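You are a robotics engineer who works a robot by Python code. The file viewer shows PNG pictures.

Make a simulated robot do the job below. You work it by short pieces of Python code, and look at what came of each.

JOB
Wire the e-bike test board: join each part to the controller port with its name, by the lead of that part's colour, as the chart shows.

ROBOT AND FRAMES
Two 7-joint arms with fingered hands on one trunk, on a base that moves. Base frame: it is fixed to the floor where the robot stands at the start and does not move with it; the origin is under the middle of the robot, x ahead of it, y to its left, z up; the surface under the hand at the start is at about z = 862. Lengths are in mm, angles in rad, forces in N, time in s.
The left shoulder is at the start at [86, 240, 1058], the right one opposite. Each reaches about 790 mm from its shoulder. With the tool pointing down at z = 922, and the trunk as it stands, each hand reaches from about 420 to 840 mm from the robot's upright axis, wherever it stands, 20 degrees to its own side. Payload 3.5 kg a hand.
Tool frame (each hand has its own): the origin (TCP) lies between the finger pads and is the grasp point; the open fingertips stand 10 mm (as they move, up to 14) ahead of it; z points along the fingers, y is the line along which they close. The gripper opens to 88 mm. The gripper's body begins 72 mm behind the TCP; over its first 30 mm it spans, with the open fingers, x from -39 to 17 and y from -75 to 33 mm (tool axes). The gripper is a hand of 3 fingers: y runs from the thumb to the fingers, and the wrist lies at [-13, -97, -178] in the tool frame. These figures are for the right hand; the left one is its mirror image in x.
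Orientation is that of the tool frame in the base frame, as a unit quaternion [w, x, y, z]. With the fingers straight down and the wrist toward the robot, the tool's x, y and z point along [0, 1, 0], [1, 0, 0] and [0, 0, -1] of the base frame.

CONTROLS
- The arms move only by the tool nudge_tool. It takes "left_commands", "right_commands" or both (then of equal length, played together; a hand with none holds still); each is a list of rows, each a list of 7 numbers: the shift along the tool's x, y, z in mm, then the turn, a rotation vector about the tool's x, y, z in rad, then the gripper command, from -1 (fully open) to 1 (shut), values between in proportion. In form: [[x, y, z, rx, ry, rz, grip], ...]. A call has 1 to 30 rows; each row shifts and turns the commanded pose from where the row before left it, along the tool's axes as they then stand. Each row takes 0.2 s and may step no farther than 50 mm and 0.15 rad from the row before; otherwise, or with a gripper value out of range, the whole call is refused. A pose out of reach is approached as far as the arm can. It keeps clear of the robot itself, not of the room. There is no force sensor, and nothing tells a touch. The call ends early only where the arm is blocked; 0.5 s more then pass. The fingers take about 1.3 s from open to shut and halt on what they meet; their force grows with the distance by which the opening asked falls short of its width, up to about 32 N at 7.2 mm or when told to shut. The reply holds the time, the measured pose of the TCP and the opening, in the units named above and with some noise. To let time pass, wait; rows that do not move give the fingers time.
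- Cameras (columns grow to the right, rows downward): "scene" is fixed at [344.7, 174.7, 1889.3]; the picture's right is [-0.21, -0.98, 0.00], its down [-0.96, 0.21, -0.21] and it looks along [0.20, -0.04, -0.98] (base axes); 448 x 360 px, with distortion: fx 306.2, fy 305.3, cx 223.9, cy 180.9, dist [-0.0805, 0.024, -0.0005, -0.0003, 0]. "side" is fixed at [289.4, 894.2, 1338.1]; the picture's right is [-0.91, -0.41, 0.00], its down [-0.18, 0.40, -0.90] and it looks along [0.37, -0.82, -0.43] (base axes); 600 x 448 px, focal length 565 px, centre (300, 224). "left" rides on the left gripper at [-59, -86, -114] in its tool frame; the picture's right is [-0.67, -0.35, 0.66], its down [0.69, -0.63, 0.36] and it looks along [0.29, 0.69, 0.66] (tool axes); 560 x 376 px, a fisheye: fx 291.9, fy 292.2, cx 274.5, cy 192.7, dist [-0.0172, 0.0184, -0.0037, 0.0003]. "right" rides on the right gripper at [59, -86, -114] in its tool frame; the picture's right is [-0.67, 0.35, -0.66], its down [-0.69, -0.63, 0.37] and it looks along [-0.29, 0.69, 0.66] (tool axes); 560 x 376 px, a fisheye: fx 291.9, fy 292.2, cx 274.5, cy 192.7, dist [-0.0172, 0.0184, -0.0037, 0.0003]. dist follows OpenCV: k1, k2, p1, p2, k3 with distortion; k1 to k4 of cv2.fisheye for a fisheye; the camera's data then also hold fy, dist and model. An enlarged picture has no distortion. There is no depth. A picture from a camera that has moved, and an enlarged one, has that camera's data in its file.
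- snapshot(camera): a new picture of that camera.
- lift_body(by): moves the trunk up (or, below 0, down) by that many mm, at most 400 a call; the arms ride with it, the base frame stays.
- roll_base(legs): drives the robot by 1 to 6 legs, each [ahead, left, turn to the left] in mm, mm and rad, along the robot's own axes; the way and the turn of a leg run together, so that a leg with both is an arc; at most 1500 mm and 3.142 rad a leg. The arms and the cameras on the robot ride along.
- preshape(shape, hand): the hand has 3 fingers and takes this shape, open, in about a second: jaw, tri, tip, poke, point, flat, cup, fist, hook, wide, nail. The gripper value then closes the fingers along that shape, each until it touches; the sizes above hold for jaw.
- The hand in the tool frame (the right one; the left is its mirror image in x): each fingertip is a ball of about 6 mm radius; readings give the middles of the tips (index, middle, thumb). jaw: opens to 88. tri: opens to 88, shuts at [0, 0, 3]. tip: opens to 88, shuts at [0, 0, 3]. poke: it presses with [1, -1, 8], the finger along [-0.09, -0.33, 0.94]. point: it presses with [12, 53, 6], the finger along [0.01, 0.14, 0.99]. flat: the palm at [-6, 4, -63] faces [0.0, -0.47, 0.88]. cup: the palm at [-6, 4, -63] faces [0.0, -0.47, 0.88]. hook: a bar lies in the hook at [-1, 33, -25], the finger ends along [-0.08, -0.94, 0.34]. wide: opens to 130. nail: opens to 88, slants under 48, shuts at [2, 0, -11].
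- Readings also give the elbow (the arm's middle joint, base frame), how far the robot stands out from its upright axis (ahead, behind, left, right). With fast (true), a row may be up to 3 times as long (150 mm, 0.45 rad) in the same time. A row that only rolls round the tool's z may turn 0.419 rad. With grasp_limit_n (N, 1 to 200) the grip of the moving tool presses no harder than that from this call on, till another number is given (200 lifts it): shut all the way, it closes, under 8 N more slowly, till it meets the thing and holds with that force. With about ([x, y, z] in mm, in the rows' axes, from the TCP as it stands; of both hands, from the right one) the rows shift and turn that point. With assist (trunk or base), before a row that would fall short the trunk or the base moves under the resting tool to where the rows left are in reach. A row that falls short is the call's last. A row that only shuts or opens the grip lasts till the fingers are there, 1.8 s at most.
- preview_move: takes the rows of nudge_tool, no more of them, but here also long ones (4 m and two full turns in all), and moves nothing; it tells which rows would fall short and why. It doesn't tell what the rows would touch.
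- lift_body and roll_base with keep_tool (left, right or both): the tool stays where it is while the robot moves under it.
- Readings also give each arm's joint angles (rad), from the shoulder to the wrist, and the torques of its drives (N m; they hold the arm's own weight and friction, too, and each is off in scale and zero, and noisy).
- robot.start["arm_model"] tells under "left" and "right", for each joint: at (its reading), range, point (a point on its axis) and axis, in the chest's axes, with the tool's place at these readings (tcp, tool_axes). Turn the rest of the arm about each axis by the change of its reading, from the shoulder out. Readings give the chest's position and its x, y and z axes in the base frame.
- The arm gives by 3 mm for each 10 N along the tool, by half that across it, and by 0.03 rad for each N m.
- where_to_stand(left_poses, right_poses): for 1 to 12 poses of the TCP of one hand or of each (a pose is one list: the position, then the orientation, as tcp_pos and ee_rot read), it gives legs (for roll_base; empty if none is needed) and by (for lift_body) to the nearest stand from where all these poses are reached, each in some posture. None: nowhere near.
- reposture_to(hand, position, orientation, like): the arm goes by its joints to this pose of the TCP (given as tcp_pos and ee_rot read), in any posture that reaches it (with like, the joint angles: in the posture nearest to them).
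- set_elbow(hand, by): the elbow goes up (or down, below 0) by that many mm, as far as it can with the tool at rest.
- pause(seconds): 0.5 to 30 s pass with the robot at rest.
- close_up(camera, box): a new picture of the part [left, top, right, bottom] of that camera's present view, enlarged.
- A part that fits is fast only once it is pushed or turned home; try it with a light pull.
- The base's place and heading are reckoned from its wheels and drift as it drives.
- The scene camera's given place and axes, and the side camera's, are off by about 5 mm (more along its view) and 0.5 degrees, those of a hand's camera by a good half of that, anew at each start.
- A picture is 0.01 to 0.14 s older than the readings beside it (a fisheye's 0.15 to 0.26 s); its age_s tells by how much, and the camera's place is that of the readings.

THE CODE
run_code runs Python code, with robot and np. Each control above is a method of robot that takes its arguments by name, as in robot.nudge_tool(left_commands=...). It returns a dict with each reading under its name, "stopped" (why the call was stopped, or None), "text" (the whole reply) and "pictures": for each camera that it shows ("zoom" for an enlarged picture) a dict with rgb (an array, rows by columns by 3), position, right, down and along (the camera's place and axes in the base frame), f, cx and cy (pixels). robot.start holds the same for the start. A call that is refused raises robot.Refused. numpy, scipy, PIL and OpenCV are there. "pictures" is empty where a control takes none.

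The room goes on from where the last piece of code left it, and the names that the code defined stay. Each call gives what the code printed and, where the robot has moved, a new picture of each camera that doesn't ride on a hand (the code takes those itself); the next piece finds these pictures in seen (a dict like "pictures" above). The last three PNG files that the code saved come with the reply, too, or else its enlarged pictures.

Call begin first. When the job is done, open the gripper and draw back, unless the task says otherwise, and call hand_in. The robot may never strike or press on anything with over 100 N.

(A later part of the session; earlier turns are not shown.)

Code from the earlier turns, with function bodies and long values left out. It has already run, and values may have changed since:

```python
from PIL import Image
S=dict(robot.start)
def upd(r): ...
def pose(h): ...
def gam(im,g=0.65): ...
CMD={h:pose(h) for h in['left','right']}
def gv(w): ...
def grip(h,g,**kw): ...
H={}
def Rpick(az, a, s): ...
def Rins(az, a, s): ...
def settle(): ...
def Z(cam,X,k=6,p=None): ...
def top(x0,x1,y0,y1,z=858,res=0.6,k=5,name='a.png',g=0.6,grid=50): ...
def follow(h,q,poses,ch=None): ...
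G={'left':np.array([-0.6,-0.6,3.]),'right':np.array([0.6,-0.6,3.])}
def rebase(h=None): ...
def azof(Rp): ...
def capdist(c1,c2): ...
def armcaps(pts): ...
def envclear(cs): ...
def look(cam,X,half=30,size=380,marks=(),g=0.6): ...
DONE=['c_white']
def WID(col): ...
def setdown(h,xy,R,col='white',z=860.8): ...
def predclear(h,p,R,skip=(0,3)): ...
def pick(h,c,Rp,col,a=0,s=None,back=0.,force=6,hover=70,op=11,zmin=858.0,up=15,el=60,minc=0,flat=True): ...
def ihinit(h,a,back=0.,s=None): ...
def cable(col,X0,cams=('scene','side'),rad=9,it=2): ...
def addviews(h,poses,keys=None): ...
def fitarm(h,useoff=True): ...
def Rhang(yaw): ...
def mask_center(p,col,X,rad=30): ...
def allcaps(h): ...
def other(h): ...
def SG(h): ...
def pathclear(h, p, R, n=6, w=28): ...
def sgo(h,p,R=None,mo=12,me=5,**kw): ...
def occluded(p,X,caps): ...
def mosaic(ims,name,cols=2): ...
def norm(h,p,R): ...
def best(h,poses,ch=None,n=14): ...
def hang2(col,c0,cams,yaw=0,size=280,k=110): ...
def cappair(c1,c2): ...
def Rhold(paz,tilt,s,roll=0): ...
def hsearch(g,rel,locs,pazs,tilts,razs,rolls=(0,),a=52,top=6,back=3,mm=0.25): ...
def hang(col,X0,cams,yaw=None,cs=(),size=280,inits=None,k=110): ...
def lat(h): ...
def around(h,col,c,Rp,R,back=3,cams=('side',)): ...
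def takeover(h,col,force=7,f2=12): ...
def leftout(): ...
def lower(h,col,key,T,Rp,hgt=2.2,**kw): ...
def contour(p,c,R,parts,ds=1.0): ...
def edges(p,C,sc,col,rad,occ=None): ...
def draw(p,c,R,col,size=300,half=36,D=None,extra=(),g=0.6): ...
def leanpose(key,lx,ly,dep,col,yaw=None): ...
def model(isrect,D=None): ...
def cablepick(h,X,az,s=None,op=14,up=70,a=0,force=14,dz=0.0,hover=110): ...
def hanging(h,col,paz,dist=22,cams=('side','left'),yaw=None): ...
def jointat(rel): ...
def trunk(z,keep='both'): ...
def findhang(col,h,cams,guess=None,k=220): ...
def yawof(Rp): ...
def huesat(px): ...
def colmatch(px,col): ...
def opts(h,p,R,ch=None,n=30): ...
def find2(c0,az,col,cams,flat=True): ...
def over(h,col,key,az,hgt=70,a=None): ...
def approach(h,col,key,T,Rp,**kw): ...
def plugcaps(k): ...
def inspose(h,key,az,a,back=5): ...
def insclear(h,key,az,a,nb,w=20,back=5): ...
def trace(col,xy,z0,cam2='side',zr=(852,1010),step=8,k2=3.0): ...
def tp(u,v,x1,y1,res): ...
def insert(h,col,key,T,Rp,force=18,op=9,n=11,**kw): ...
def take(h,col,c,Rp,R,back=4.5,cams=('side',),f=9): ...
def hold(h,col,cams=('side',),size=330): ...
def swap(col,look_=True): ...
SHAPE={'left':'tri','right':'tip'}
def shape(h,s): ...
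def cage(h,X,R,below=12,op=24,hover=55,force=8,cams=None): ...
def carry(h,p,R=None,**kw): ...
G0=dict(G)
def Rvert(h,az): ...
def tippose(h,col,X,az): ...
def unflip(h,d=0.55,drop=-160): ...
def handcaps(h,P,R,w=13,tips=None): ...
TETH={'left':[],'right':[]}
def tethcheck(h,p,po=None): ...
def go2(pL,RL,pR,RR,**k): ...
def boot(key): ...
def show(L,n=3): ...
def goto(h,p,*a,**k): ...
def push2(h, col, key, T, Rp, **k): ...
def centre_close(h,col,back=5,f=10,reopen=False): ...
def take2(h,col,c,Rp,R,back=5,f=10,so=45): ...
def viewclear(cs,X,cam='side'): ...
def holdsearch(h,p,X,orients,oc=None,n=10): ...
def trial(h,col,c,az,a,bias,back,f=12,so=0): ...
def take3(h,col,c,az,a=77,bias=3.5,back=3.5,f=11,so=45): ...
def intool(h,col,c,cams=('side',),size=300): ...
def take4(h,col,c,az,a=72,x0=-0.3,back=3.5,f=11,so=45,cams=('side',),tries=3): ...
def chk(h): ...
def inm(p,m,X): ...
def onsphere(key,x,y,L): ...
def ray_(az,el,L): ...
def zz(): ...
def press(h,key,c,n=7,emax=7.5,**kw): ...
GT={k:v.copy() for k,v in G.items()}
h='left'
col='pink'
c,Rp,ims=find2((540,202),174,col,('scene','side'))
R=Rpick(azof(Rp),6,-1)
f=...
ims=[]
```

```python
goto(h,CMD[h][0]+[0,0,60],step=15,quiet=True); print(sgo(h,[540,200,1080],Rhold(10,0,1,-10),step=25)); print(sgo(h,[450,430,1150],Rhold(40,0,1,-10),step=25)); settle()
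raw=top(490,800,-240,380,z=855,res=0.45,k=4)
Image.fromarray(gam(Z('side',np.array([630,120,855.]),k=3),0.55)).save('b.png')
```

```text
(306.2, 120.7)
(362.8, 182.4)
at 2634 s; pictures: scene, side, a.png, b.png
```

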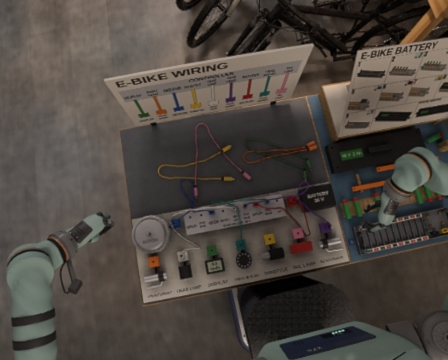

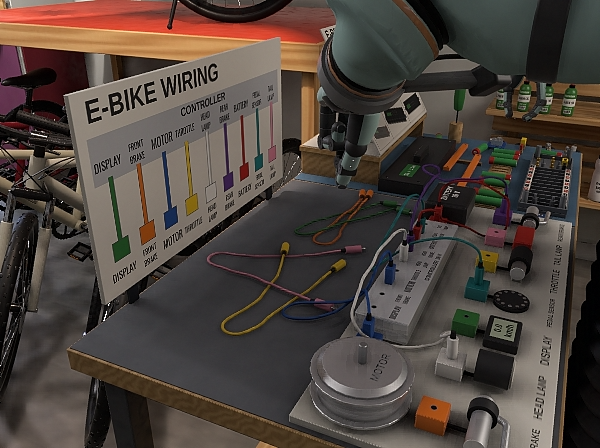

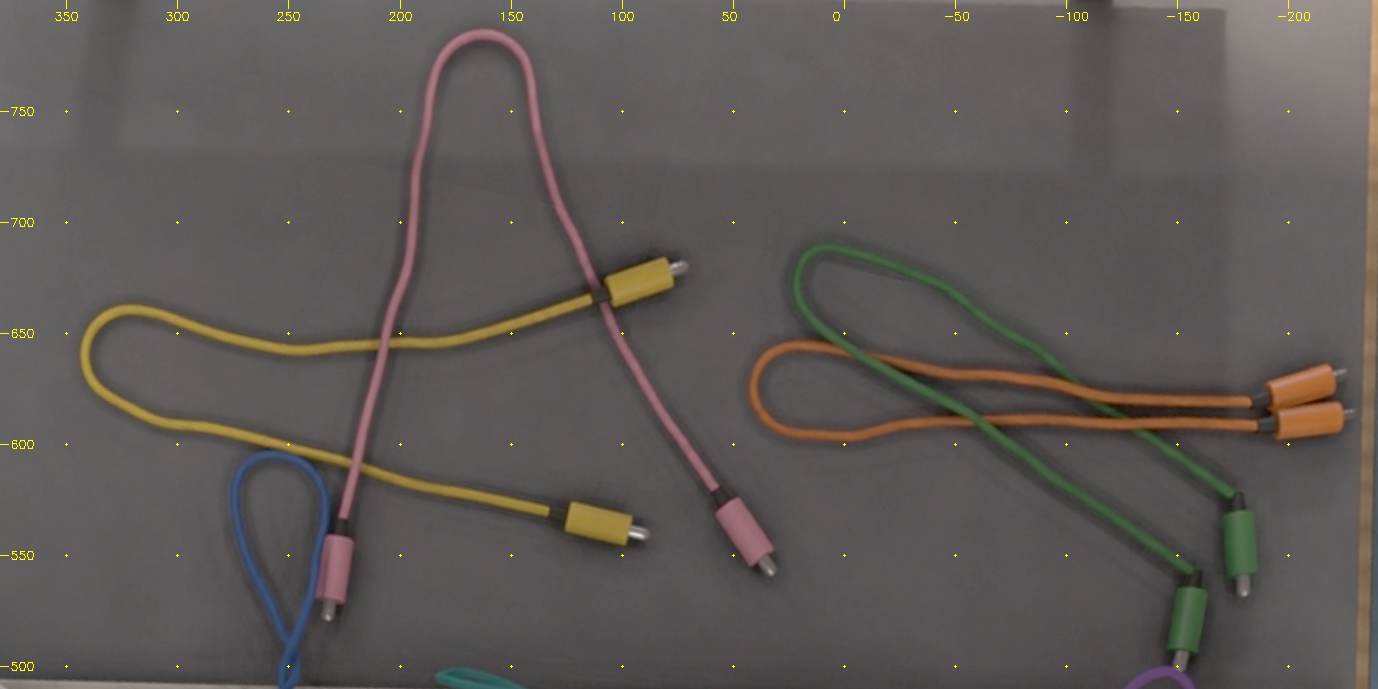

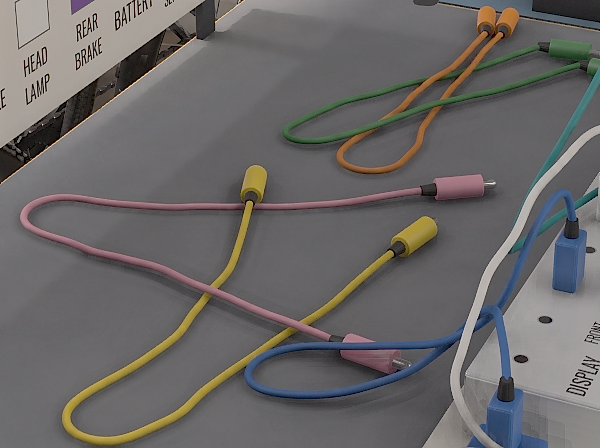

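```python
col='yellow'
c,Rp,ims=find2((673,92),-72,col,('scene','side'))
R=Rpick(azof(Rp),0,-1); f=follow(h,S['left_joint angles'],[(np.array([600,200,1050.]),R),(c+[0,0,70],R),(c,R),(np.array([615,128,862.]),Rpick(-100,0,-1))])
print([(round(o[0],2),round(o[1],1)) for o in f],[o[3][3].round(0) for o in f],f[2][2].round(2))
mosaic(ims,'a.png')
```

```text
found yellow [672.6  92.1 857.2] az -70.8 pitch -0.0 roll 0.0 ['62/92', '48/52']
[(np.float64(0.29), np.float64(0.0)), (np.float64(0.76), np.float64(0.0)), (np.float64(0.55), np.float64(0.0)), (np.float64(0.82), np.float64(0.0))] [array([ 311.,  392., 1214.]), array([ 347.,  239., 1150.]), array([ 337.,  206., 1118.]), array([ 318.,  343., 1120.])] [ 1.32  0.23 -1.27  0.59  1.06 -1.15  1.53]
at 2634 s; pictures: a.png
```

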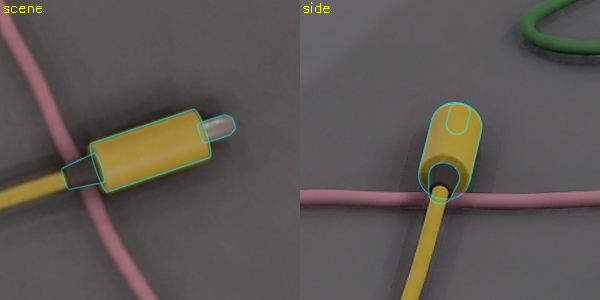

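```python
print(sgo(h,[600,200,1050],R,step=25))
ims=pick(h,c,Rp,col,a=0,s=-1,back=0,force=7,op=11,el=0,up=18)
print(carry(h,np.array([640,112,880.]),Rpick(-88,0,-1),step=6),S['left_grip_width'])
setdown(h,(612,124),Rpick(-105,0,-1))
goto(h,CMD[h][0]+[0,0,40],step=15,quiet=True); settle()
mosaic(ims+[look('left',[630,130,857],90,450),look('side',[630,130,857],110,450)],'a.png',4)
```

```text
(349.0, 161.9)
([(73.9, 'fore', 'a_c_white'), (79.4, 'fore', 'a_c_purple'), (84.7, 'fore', 'a_c_blue')], 0.64, 0.0) [350.3, 250.6, 1153.8]
([(73.5, 'fore', 'a_c_white'), (78.7, 'fore', 'a_c_purple'), (84.8, 'fore', 'a_c_blue')], 0.62, 0.0) [342.5, 229.6, 1123.4]
refit [0.4 1.9 0. ] -71.5 ['54/93']
down: off [ 0.2 -1.3 -0.6] cmd [ 0.1 -2.7 -1.6] tips z [857.3 858.2]
w 7.5 7.5
in tool [ 0.1 -2.3  3.4] a=-2.8 side=-0.7 tip [-22.2  -2.6   2.4] ['48/91'] w 7.5 | world dir [ 0.32 -0.95  0.05]
(324.9, 47.1) 7.5
set [612.  125.9 860.9]
at 2661 s; pictures: scene, side, a.png
```

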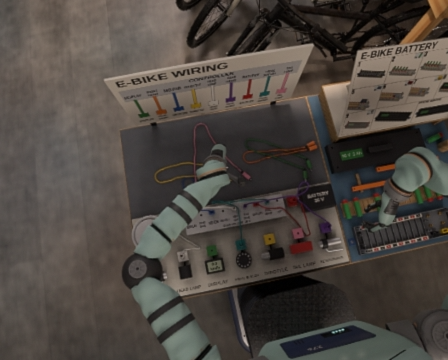

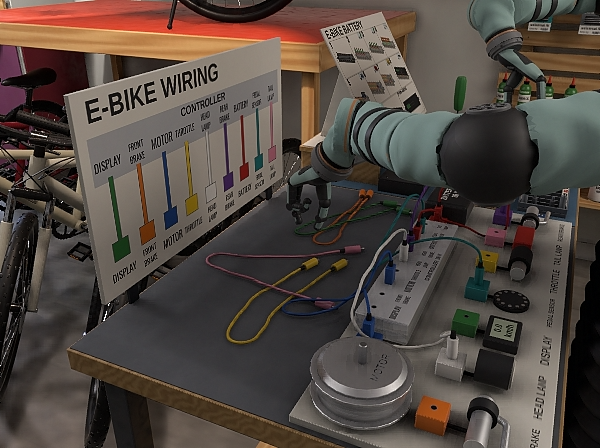

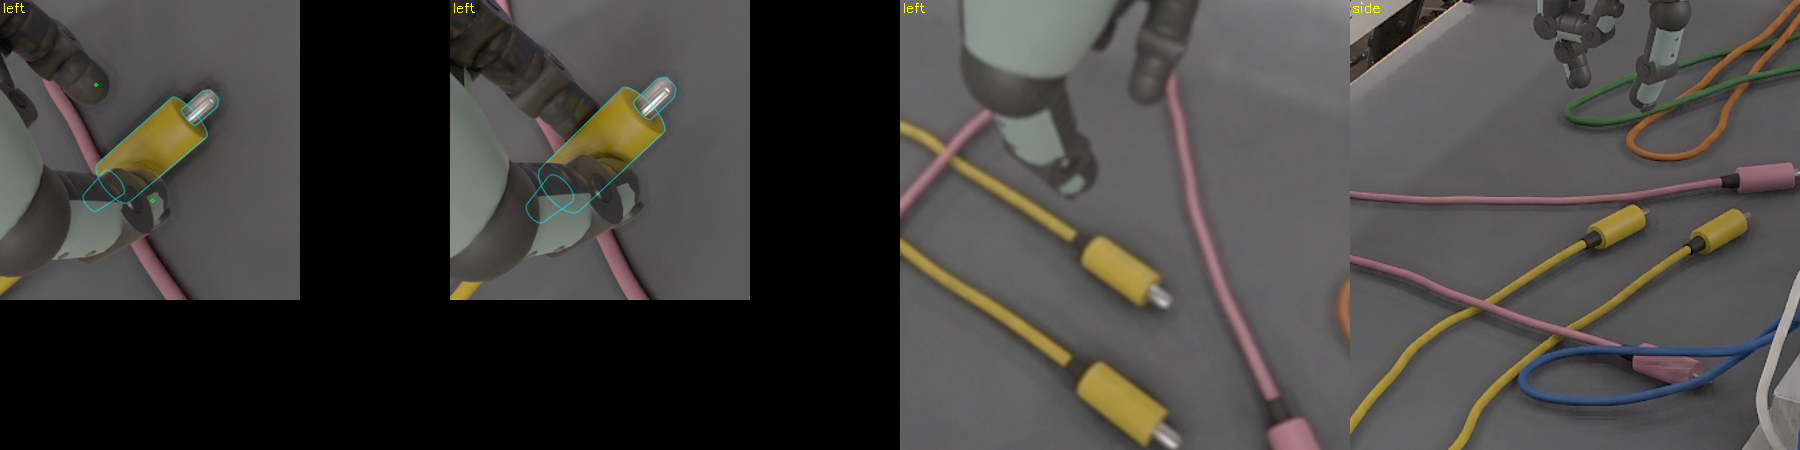

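```python
print(sgo(h,[600,290,1060],Rhold(35,0,1,-10),step=25)); shape('left','tri'); G['left']=GT['left'].copy()
trunk(1150)
col='pink'; c,Rp,ims=find2((560,45),212,col,('scene','side'))
for a in(0,-10,-20):
    R=Rpick(azof(Rp),a,1); f=follow('right',S['right_joint angles'],[(np.array([450,-130,1130.]),Rpick(200,-15,1)),(c+[0,0,160],R),(c+[0,0,70],R),(c,R),(np.array([545,15,985.]),Rpick(212,-15,1))])
    cr=handcaps('right',c,R,24)+armcaps(f[3][3])
    print(a,[(round(o[0],2),round(o[1],1)) for o in f],f[3][3][3].round(0),round(envclear(cr[6:])))
mosaic(ims,'a.png')
```

```text
(361.8, 107.6)
trunk z 1153.5
found pink [561.4  46.2 857.1] az -144.2 pitch -0.1 roll 0.0 ['86/94', '77/89']
0 [(np.float64(0.51), np.float64(0.0)), (np.float64(0.25), np.float64(8.2)), (np.float64(0.24), np.float64(14.9)), (np.float64(0.4), np.float64(35.9)), (np.float64(0.44), np.float64(0.0))] [ 360. -160. 1117.] -3
-10 [(np.float64(0.51), np.float64(0.0)), (np.float64(0.74), np.float64(0.0)), (np.float64(0.7), np.float64(0.0)), (np.float64(0.52), np.float64(0.0)), (np.float64(0.76), np.float64(0.0))] [ 363. -186. 1100.] -2
-20 [(np.float64(0.51), np.float64(0.0)), (np.float64(0.76), np.float64(0.0)), (np.float64(0.87), np.float64(0.0)), (np.float64(0.78), np.float64(0.0)), (np.float64(0.86), np.float64(0.0))] [ 365. -243. 1090.] -1
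at 2666 s; pictures: scene, side, a.png
```

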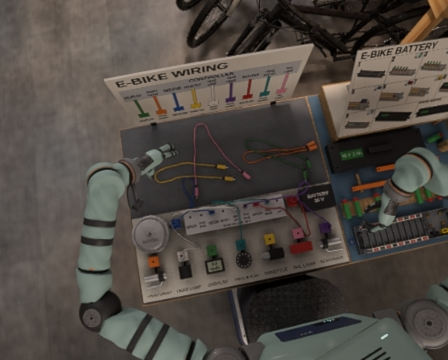

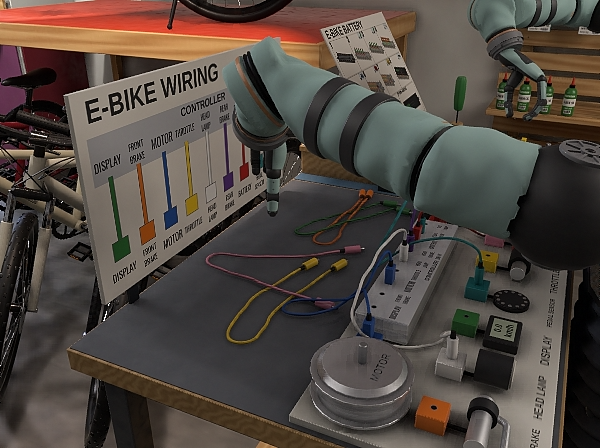

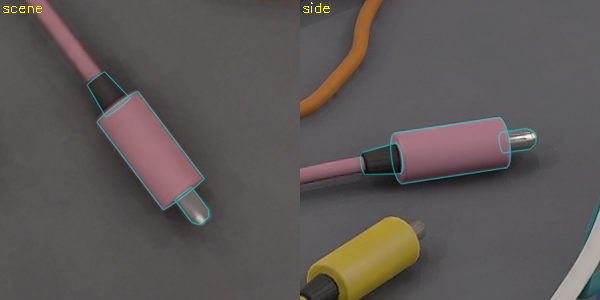

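```python
import datetime
upd(robot.pause(seconds=0.5)); print(pose('left')[0],pose('right')[0],SHAPE,TETH,DONE)
h='right'; col='pink'
CAB={'purple':[(453,80,935),(448,50,985),(442,10,999),(441,-65,1005),(465,-90,1020),(480,-105,1015),(455,-110,1005),(430,-70,1000),(370,-120,975),(330,-166,925)],
 'teal':[(451,8,935),(455,25,972),(465,80,985),(475,140,955),(480,170,915)]}
def cabclear(cs): return {k:round(capdist(cs,[(np.array(a,float),np.array(b_,float),2) for a,b_ in zip(v[:-1],v[1:])])) for k,v in CAB.items()}
shape(h,'tip'); G[h]=G0[h].copy(); R=Rpick(azof(Rp),-10,1); grip(h,gv(24))
print(sgo(h,[450,-130,1140],Rpick(200,-15,1),step=25)); print(sgo(h,c+[0,0,160],R,step=20)); settle()
print(S['right_elbow'],S['right_joint angles'],predclear(h,c,R))
f=follow(h,S['right_joint angles'],[(c,R)])[0]; print(f[3][3].round(0),cabclear(handcaps(h,c,R,24)+armcaps(f[3])))
```

```text
[ 599.   292.5 1058.8] [ 335.4 -226.3 1058.4] {'left': 'tri', 'right': 'tri'} {'left': [], 'right': []} ['c_white', 'c_blue', 'p_blue', 'p_white', 'c_red', 'p_red', 'c_teal', 'p_teal', 'c_purple', 'p_purple']
(360.1, 140.3)
(171.8, 111.1)
[373.0, -223.2, 1191.9] [1.744, 0.419, -1.311, 0.829, -1.358, 1.625, 1.108] ([(46.4, 'palm', 'ctrl'), (51.1, 'm', 'board'), (51.6, 'm', 'board')], 0.57, 0.0)
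[ 366. -193. 1098.] {'purple': 2, 'teal': 72}
at 2676 s; pictures: scene, side
```

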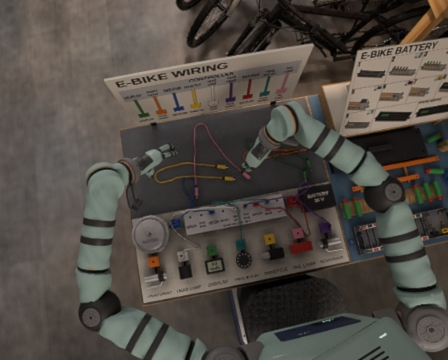

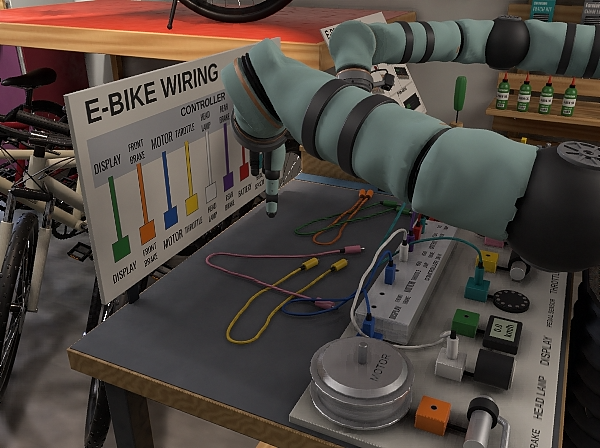

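```python
print(sgo(h,c+[0,0,70],R,step=15)); upd(robot.set_elbow(hand=h,by=45)); rebase(h); print(S['right_elbow'],S['right_joint angles'])
f=follow(h,S['right_joint angles'],[(c,R)])[0]; print(round(f[0],2),f[3][3].round(0),cabclear(handcaps(h,c,R,24)+armcaps(f[3])))
ims=pick(h,c,Rp,col,a=-10,s=1,back=2,force=7,op=11,el=0,up=18)
mosaic(ims,'a.png'); print(S['right_elbow'],cabclear(allcaps(h)))
```

```text
(171.8, 74.5)
[372.3, -207.2, 1180.3] [1.789, 0.361, -1.817, 0.803, -0.784, 1.335, 0.956]
0.57 [ 369. -184. 1124.] {'purple': 12, 'teal': 72}
([(49.5, 'palm', 'ctrl'), (53.9, 'm', 'board'), (54.4, 'm', 'board')], 0.55, 0.0) [372.8, -205.8, 1185.6]
([(49.5, 'palm', 'ctrl'), (53.9, 'm', 'board'), (54.4, 'm', 'board')], 0.55, 0.0) [370.1, -189.4, 1141.6]
refit [-1.  -1.9  0. ] -144.0 ['70/90']
down: off [1.1 0.1 1. ] cmd [ 1.6 -0.2 -0.5] tips z [859.  858.9]
w 7.6 7.5
in tool [ 4.8 -0.5  2.5] a=-14.8 side=-3.2 tip [26.4 -1.8 -3.2] ['53/85'] w 7.5 | world dir [-0.77 -0.63  0.09]
[371.5, -193.3, 1147.8] {'purple': 34, 'teal': 62}
at 2691 s; pictures: scene, side, a.png
```

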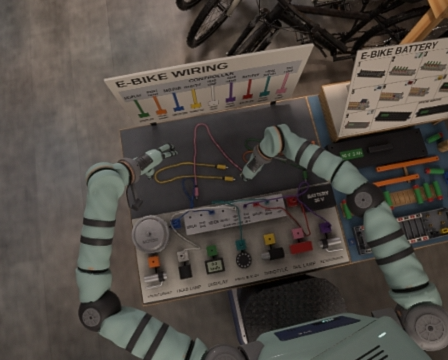

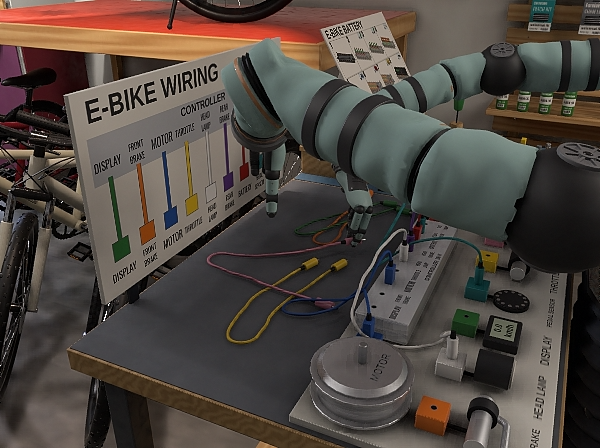

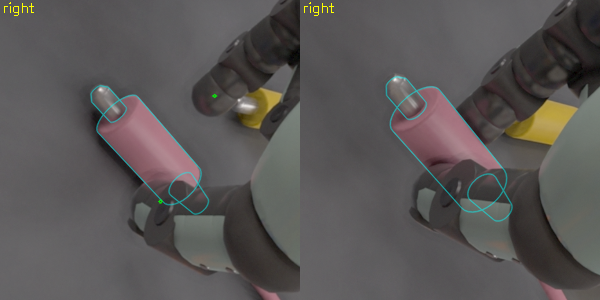

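```python
print(sgo('left',[560,340,1150],Rhold(35,0,1,-10),step=20))
print(carry(h,np.array([545,25,940.]),Rpick(214,-15,1),step=6),S['right_grip_width'])
print(carry(h,np.array([535,12,1000.]),Rpick(214,-20,1),step=6),S['right_grip_width']); settle()
raw=top(490,800,-60,300,z=900,res=0.5,k=5)
Image.fromarray(gam(Z('side',np.array([640,90,920.]),k=3),0.55)).save('b.png')
```

```text
(232.8, 170.4)
(276.2, 56.7) 7.4
(268.7, 71.7) 8.8
at 2699 s; pictures: scene, side, a.png, b.png
```

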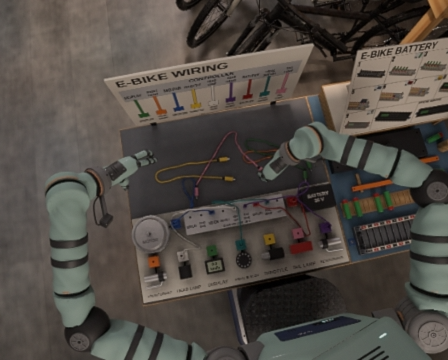

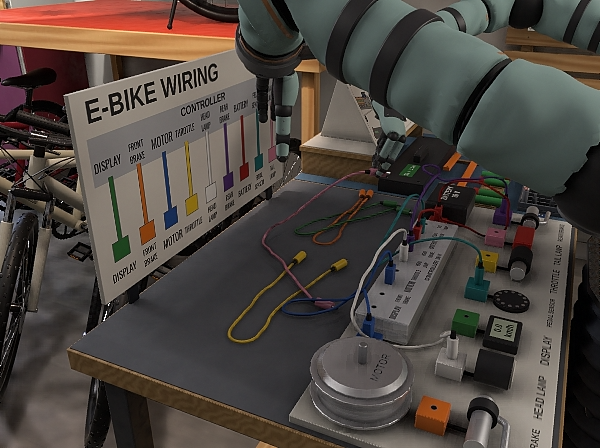

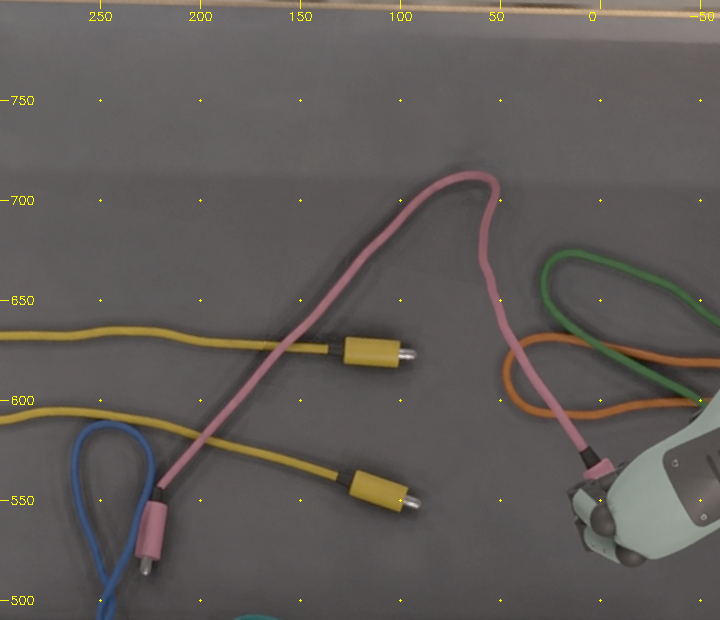

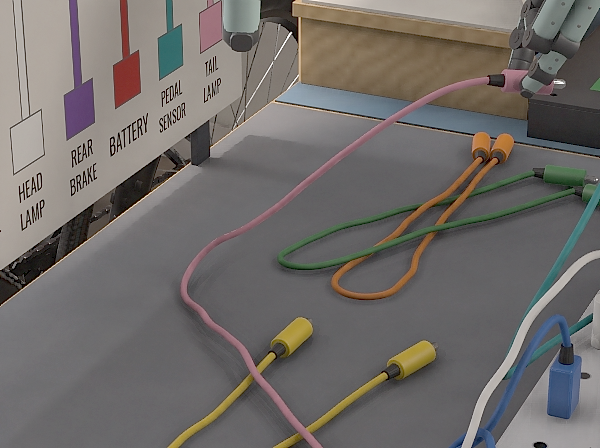

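```python
pts=[tp(u,v,800,300,0.5) for u,v in[(585,449),(565,422),(545,394),(522,360),(505,328),(494,295),(485,265),(485,230),(492,200)]]
L,im=trace('pink',pts,900,zr=(852,1020)); show(L,2); Image.fromarray(im).save('a.png'); print(S['right_grip_width'])
s=np.r_[0,np.cumsum(np.linalg.norm(np.diff(L,axis=0),axis=1))]; i=int(np.argmin(abs(s-150))); X=L[i]; d=L[min(i+2,len(L)-1)]-L[i-2]; d/=np.linalg.norm(d); print(X,d)
paz=np.degrees(np.arctan2(d[1],d[0])); pit=np.degrees(np.arcsin(d[2])); print(paz,pit)
for pz in(paz,paz+15,paz+30):
  for tl in(0,-15,-25):
    R=Rhold(pz,tl,1,-10); f=follow('left',S['left_joint angles'],[(X-R[:,2]*60,R),(X,R)]); cl=handcaps('left',X,R,24)+armcaps(f[1][3])
    print(round(pz),tl,[(round(o[0],2),round(o[1],1)) for o in f],'ang %.0f'%np.degrees(np.arccos(abs(R[:,0]@d))),f[1][3][3].round(0),round(capdist(cl,allcaps('right'))),cabclear(cl))
```

```text
[(0, 0, 553, 24, 998), (2, 14, 565, 33, 997), (4, 31, 578, 40, 991), (6, 50, 593, 47, 981), (8, 72, 610, 53, 968), (10, 98, 629, 57, 951), (12, 128, 650, 59, 930), (14, 160, 673, 58, 908), (16, 190, 696, 55, 889)]
8.8
[661.57  59.77 919.  ] [ 0.73 -0.01 -0.69]
-0.9103190956162599 -43.44600477972476
-1 0 [(np.float64(0.33), np.float64(24.5)), (np.float64(0.46), np.float64(32.2))] ang 43 [ 364.  229. 1080.] 99 {'purple': 141, 'teal': 94}
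-1 -15 [(np.float64(0.31), np.float64(98.4)), (np.float64(0.45), np.float64(101.2))] ang 28 [ 362.  215. 1076.] 113 {'purple': 139, 'teal': 93}
-1 -25 [(np.float64(0.3), np.float64(171.1)), (np.float64(0.49), np.float64(164.6))] ang 18 [ 359.  214. 1066.] 119 {'purple': 137, 'teal': 87}
14 0 [(np.float64(0.35), np.float64(0.0)), (np.float64(0.54), np.float64(0.0))] ang 45 [ 363.  251. 1080.] 100 {'purple': 140, 'teal': 99}
14 -15 [(np.float64(0.08), np.float64(39.7)), (np.float64(0.08), np.float64(35.0))] ang 31 [ 372.  209. 1127.] 119 {'purple': 148, 'teal': 111}
14 -25 [(np.float64(0.32), np.float64(84.7)), (np.float64(0.48), np.float64(78.8))] ang 22 [ 360.  224. 1067.] 128 {'purple': 140, 'teal': 88}
29 0 [(np.float64(0.38), np.float64(0.0)), (np.float64(0.91), np.float64(0.0))] ang 51 [ 352.  298. 1063.] 69 {'purple': 113, 'teal': 79}
29 -15 [(np.float64(0.35), np.float64(0.0)), (np.float64(0.47), np.float64(0.0))] ang 38 [ 364.  247. 1082.] 92 {'purple': 143, 'teal': 99}
29 -25 [(np.float64(0.19), np.float64(34.9)), (np.float64(0.4), np.float64(28.0))] ang 31 [ 364.  239. 1079.] 109 {'purple': 147, 'teal': 93}
at 2699 s; pictures: a.png
```

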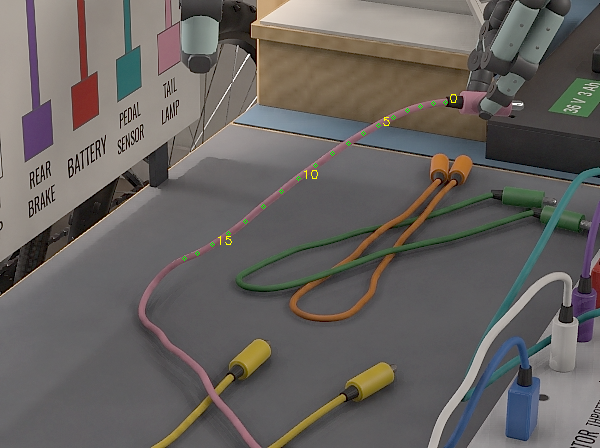

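```python
R=Rhold(20,-6,1,-5); tgc=X+R[:,2]*17-R@G['left']
f=follow('left',S['left_joint angles'],[(tgc-R[:,2]*110,R),(tgc-R[:,2]*55,R),(tgc,R)]); print([(round(o[0],2),round(o[1],1)) for o in f])
assert max(o[1] for o in f)<1
grip('left',gv(28)); print(sgo('left',tgc-R[:,2]*110,R,step=22))
ims=cage('left',X,R,below=17,op=28,hover=55,force=8); print(S['left_fingertips'],S['right_grip_width'])
mosaic(ims+[look('side',X,50,400)],'a.png',3)
```

```text
[(np.float64(0.36), np.float64(0.0)), (np.float64(0.42), np.float64(0.0)), (np.float64(0.34), np.float64(0.0))]
(119.1, 88.8)
(102.9, 86.3) ([(95.6, 'fore', 'a_c_blue'), (96.3, 'wr2', 'chart'), (98.7, 'wrist', 'chart')], 0.39, 0.0) [1.543, 0.433, -0.979, 0.489, 2.34, -1.435, -0.555]
w 0.0
[[-7.3, 1.6, 3.2], [6.3, -1.1, 2.7], [0.0, -2.3, 2.1]] 8.7
at 2713 s; pictures: scene, side, a.png
```

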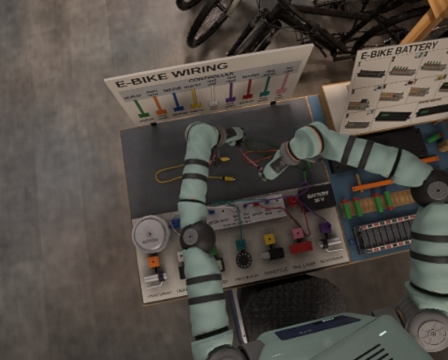

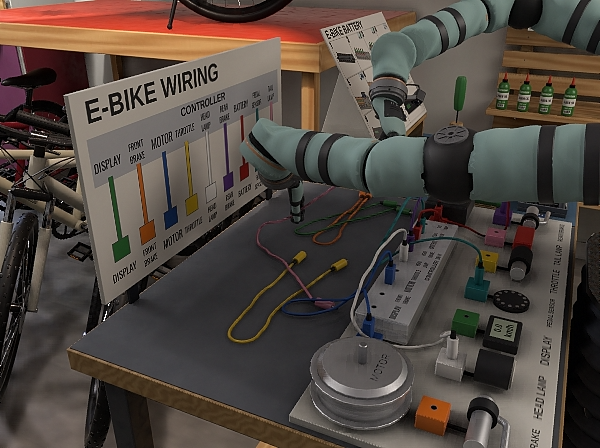

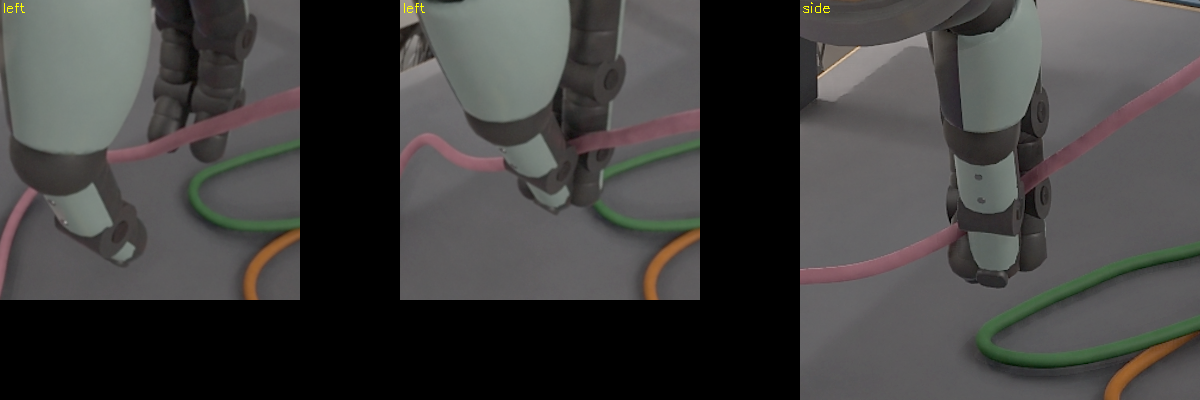

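```python
TETH['left']=[('other',165)]; TETH['right']=[('other',165)]
RL=Rhold(40,0,1,-10)
go2(np.array([650,85,985.]),RL,np.array([545,15,965.]),Rpick(214,-22,1),step=7)
go2(np.array([635,110,1020.]),RL,np.array([570,30,915.]),Rpick(220,-30,1),step=7); settle()
print(S['right_grip_width']); grip('right',gv(34)); upd(robot.pause(seconds=1)); TETH['left']=[]; TETH['right']=[]
P,R=CMD['right']; print(sgo('right',P-R[:,2]*50+[0,-25,20],step=10)); print(sgo('right',[480,-90,1120],Rins(-125,71,1),step=20))
shape('right','tri'); G['right']=GT['right'].copy()
mosaic([look('side',[630,130,940],150,600),look('right',[630,130,940],150,600)],'a.png')
```

```text
go2 78 58 0.0 8.2 [1.7 2.3]
go2 87 58 0.0 8.2 [2.2 1.7]
8.2
(110.2, 57.1)
(141.4, 78.9)
at 2731 s; pictures: scene, side, a.png
```

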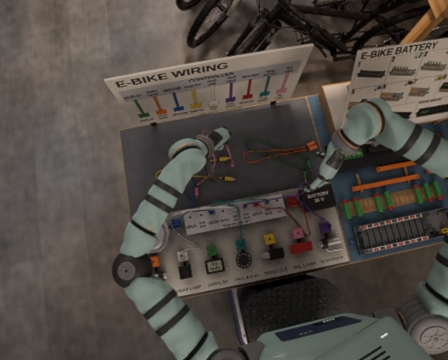

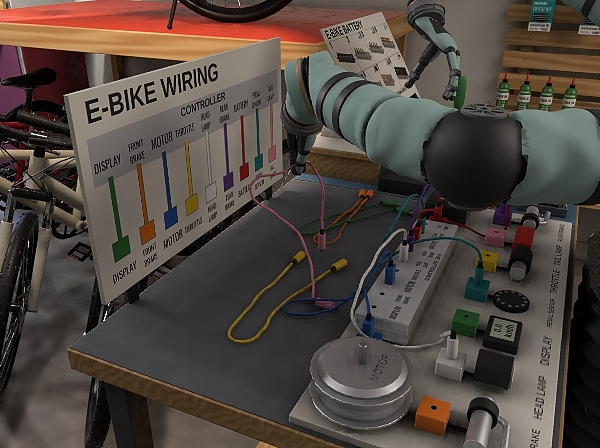

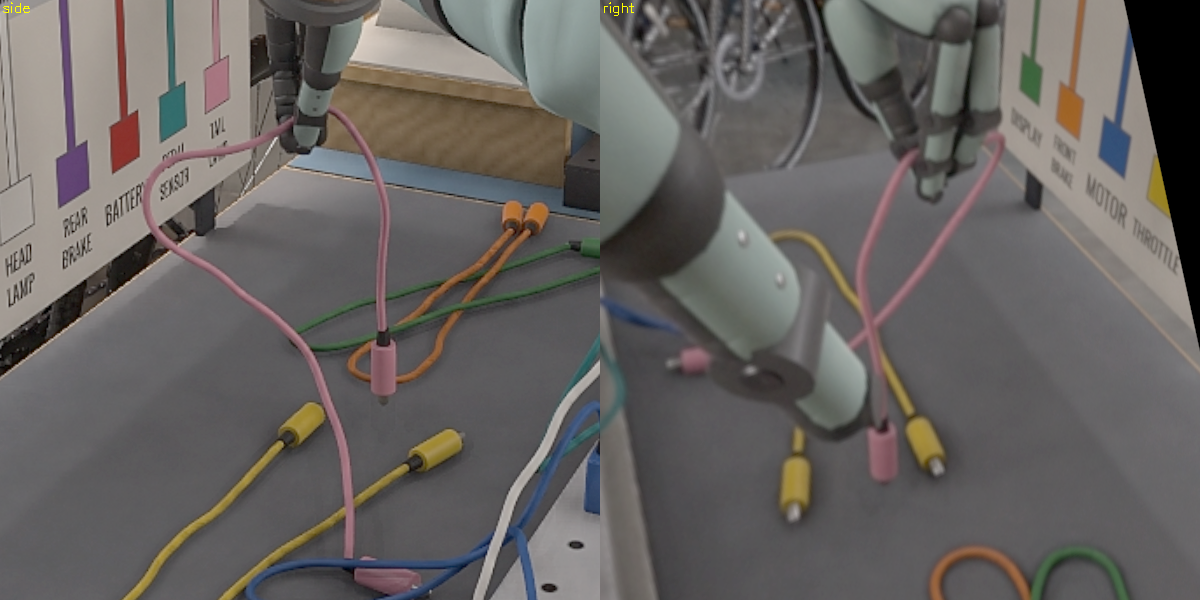

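```python
for p in[(625,125,1130),(600,120,1230),(585,100,1310),(528,0,1310)]:
    print(follow('left',S['left_joint angles'],[(np.array(p,float),RL)])[0][:2],end=' '); print(sgo('left',p,RL,step=9,mo=20))
    if p[2]==1230: settle(); i1=look('side',[570,190,900],90,450)
upd(robot.pause(seconds=3)); print(S['left_joint angles'],S['left_elbow'])
mosaic([i1,look('side',[530,0,1080],200,700),look('right',[540,10,1000],120,450)],'a.png',3)
```

```text
(np.float64(0.7498293177487492), np.float64(7.761332630432392e-13)) (196.2, 126.2)
(np.float64(0.6069475332623924), np.float64(4.228570686573235e-13)) (208.5, 139.0)
(np.float64(0.5360659159954699), np.float64(6.125514321530331e-13)) (198.6, 181.9)
(np.float64(0.5064296173785561), np.float64(9.057422096101963e-13)) (93.7, 234.2)
[2.171, 0.866, -1.18, 1.307, 2.311, -1.435, 0.599] [314.5, 316.3, 1337.1]
at 2751 s; pictures: scene, side, a.png
```

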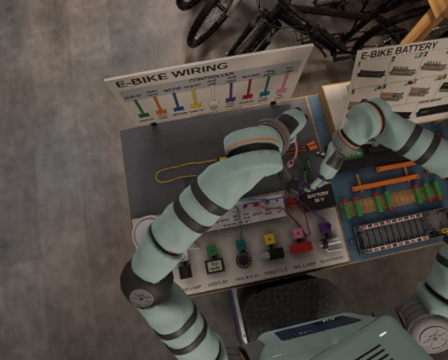

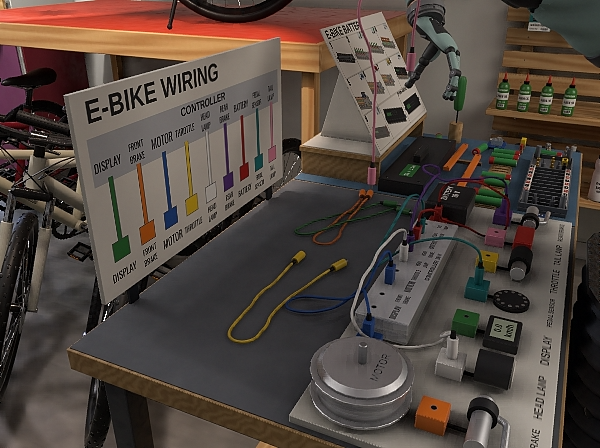

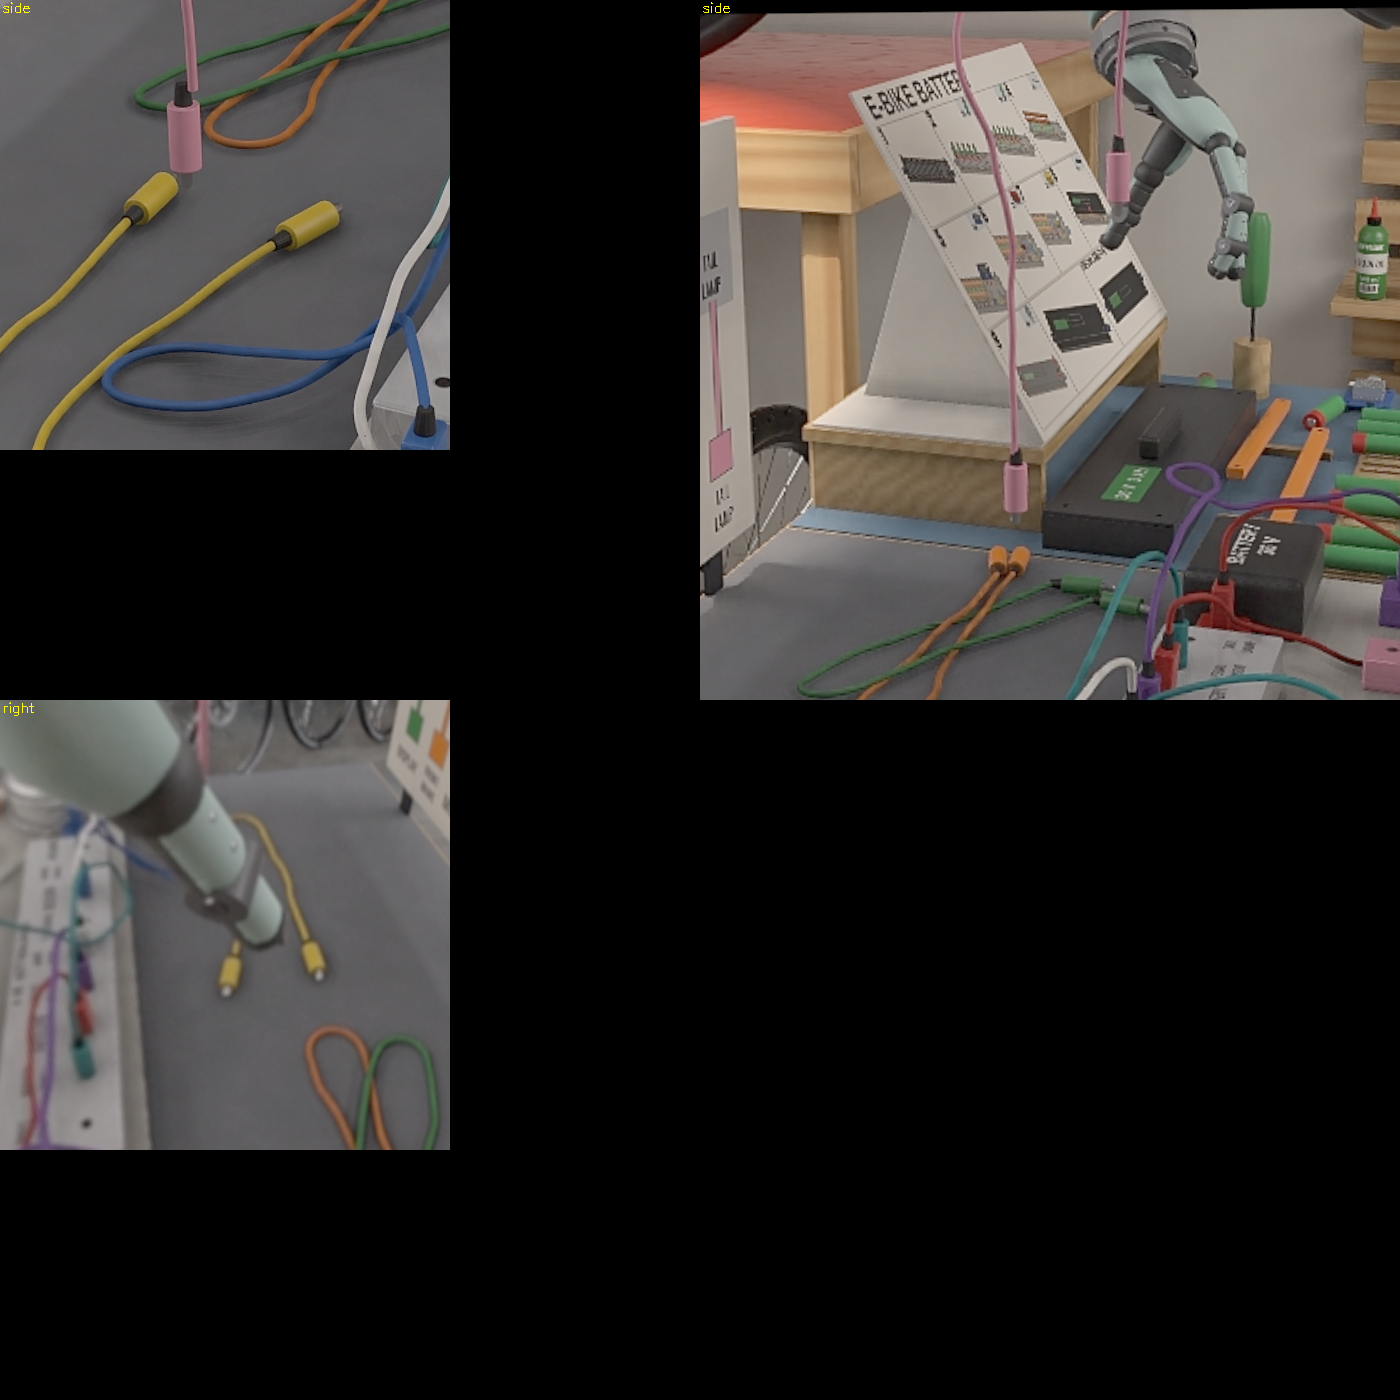

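```python
Rr=Rins(-122,71,1); grip('right',gv(26))
print(sgo('right',[500,-50,1040],Rr,step=15)); upd(robot.pause(seconds=1))
c,Rp,ims=hang('pink',[537,25,998],('side','right'),size=300,inits=[np.array([537,25,998.]),np.array([542,5,992.]),np.array([532,45,1004.])])
cA,RpA,i2=hang('pink',[492,-25,1178],('side',),size=300)
mosaic(ims+i2+[look('right',c,80,400),look('left',cA,100,400)],'a.png',4); print(pose('left')[0]-c)
```

```text
(99.5, 94.2)
hang [ 542.2   31.2 1002.1] lean [ 0.8 -1.8] yaw 0.0 ['112/141', '101/155'] [array([-0.9, -0.3, -0.7])]
hang [ 495.2  -17.1 1178.3] lean [-0.5  2.3] yaw 0.0 ['149/162'] []
[-12.74 -29.37 307.7 ]
at 2763 s; pictures: scene, side, a.png
```

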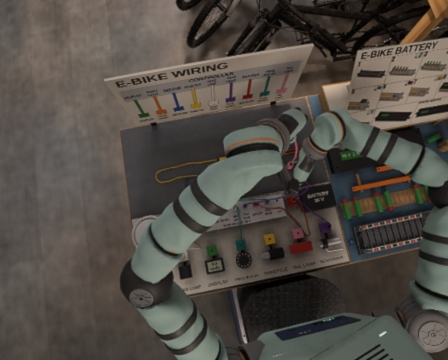

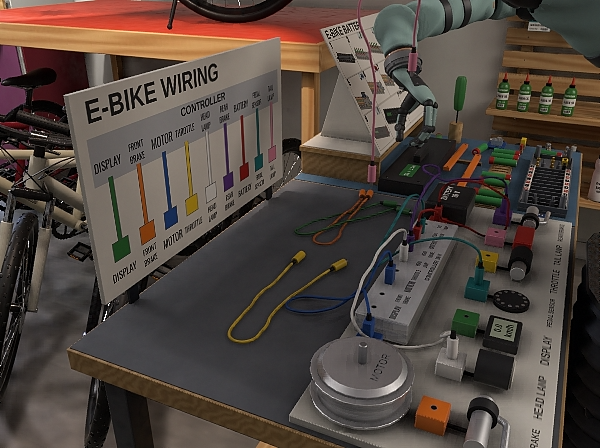

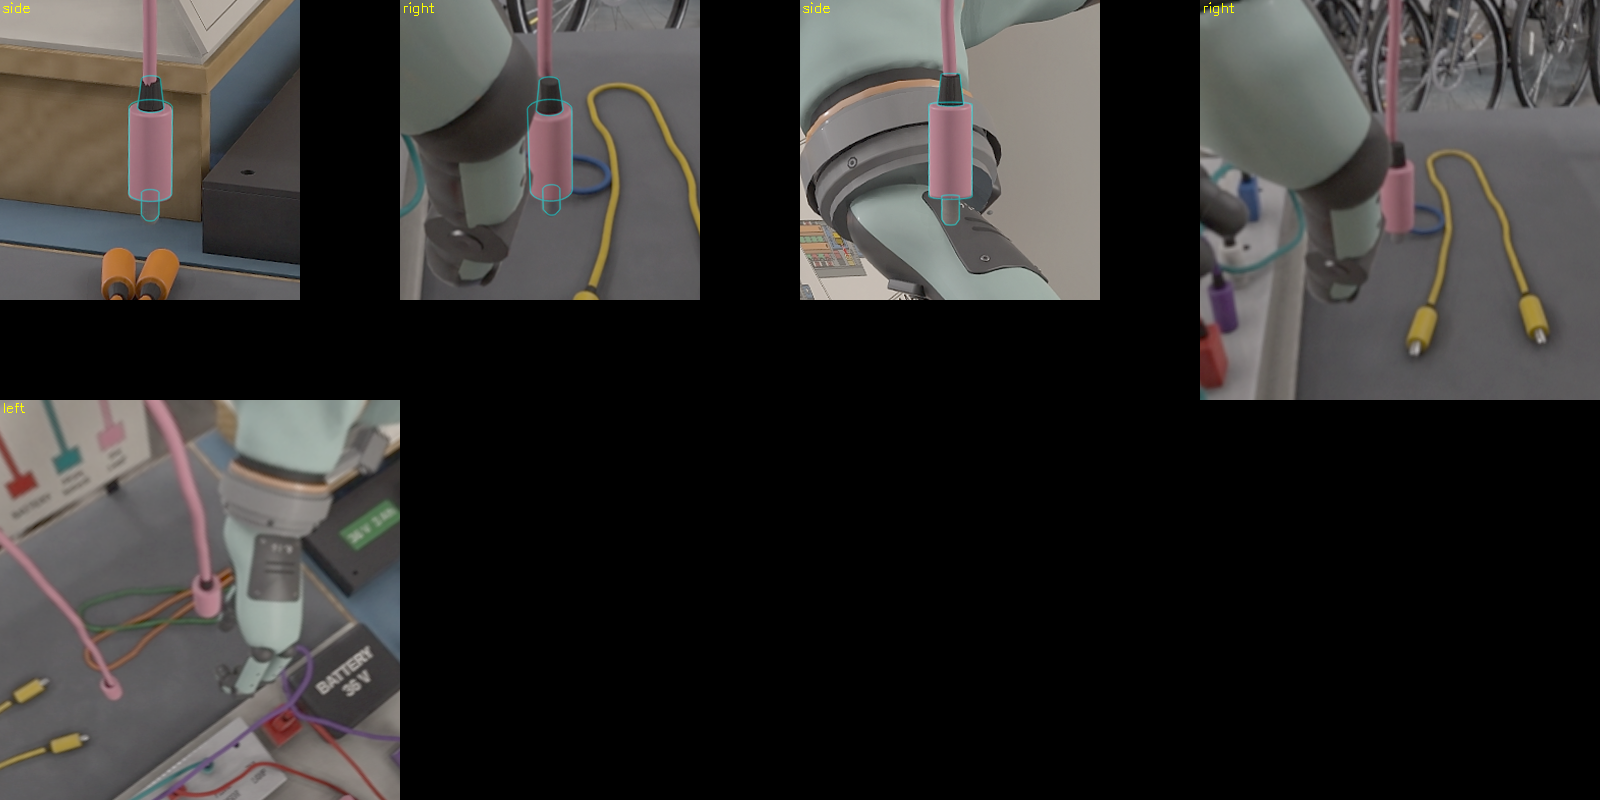

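```python
ims=take4('right','pink',c,-124,a=71,so=40)
mosaic(ims,'a.png',4); print(S['right_joint angles'])
h='right';col='pink';key='c_pink'; print(H[key])
for az in(-90,-100,-115):
    wr=[tippose(h,col,X_,az) for X_ in [(520,-28,940),(520,-28,911),H[key]+[0,0,14],H[key]-[0,0,8]]]
    fr=follow(h,S['right_joint angles'],wr)
    print(az,[(round(o[0],2),round(o[1],1)) for o in fr],[cabclear(handcaps(h,*w,8)+armcaps(o[3]))['purple'] for w,o in zip(wr,fr)],round(envclear((handcaps(h,*wr[-1],8)+armcaps(fr[-1][3]))[6:])))
```

```text
(105.4, 69.8)
hang [ 538.4   34.8 1002.4] lean [ 0.  -1.2] yaw 180.0 ['108/142', '107/136'] [array([ 0.7, -0.4, -0.7])]
 in tool [0.  5.4 5.6] at tips [-0.9  5.4  3. ]
hang [ 538.9   33.9 1002.2] lean [ 0.1 -0.9] yaw 0.0 ['102/143', '102/136'] [array([ 0.4, -0.4, -0.6])]
 in tool [1.2 0.3 6. ] at tips [0.2 0.3 3. ]
x0 -0.3 y [  5.9   7.4 -11.5] w 5.6
hold [ 540.3   33.9 1002. ] a=76 side=-2 lat [-0.2  3.4 -1.4] tips along [-1.2 -4. ] radial [ 9.7 11. ] opp 133 w 5.6 ['61/134', '108/145'] sh [1.5 1.1 0.3]
[1.894, 0.511, -1.719, 0.983, -0.869, 1.541, 0.623]
[450.18 -27.68 897.07]
-90 [(np.float64(0.61), np.float64(0.0)), (np.float64(0.61), np.float64(0.0)), (np.float64(0.81), np.float64(0.0)), (np.float64(0.87), np.float64(0.0))] [30, 31, -7, -8] 13
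-100 [(np.float64(0.76), np.float64(0.0)), (np.float64(0.76), np.float64(0.0)), (np.float64(0.85), np.float64(0.0)), (np.float64(0.89), np.float64(0.0))] [31, 30, -5, -10] 13
-115 [(np.float64(0.81), np.float64(0.0)), (np.float64(0.83), np.float64(0.0)), (np.float64(0.87), np.float64(0.0)), (np.float64(0.9), np.float64(0.0))] [28, 29, -3, -11] 13
at 2781 s; pictures: scene, side, a.png
```

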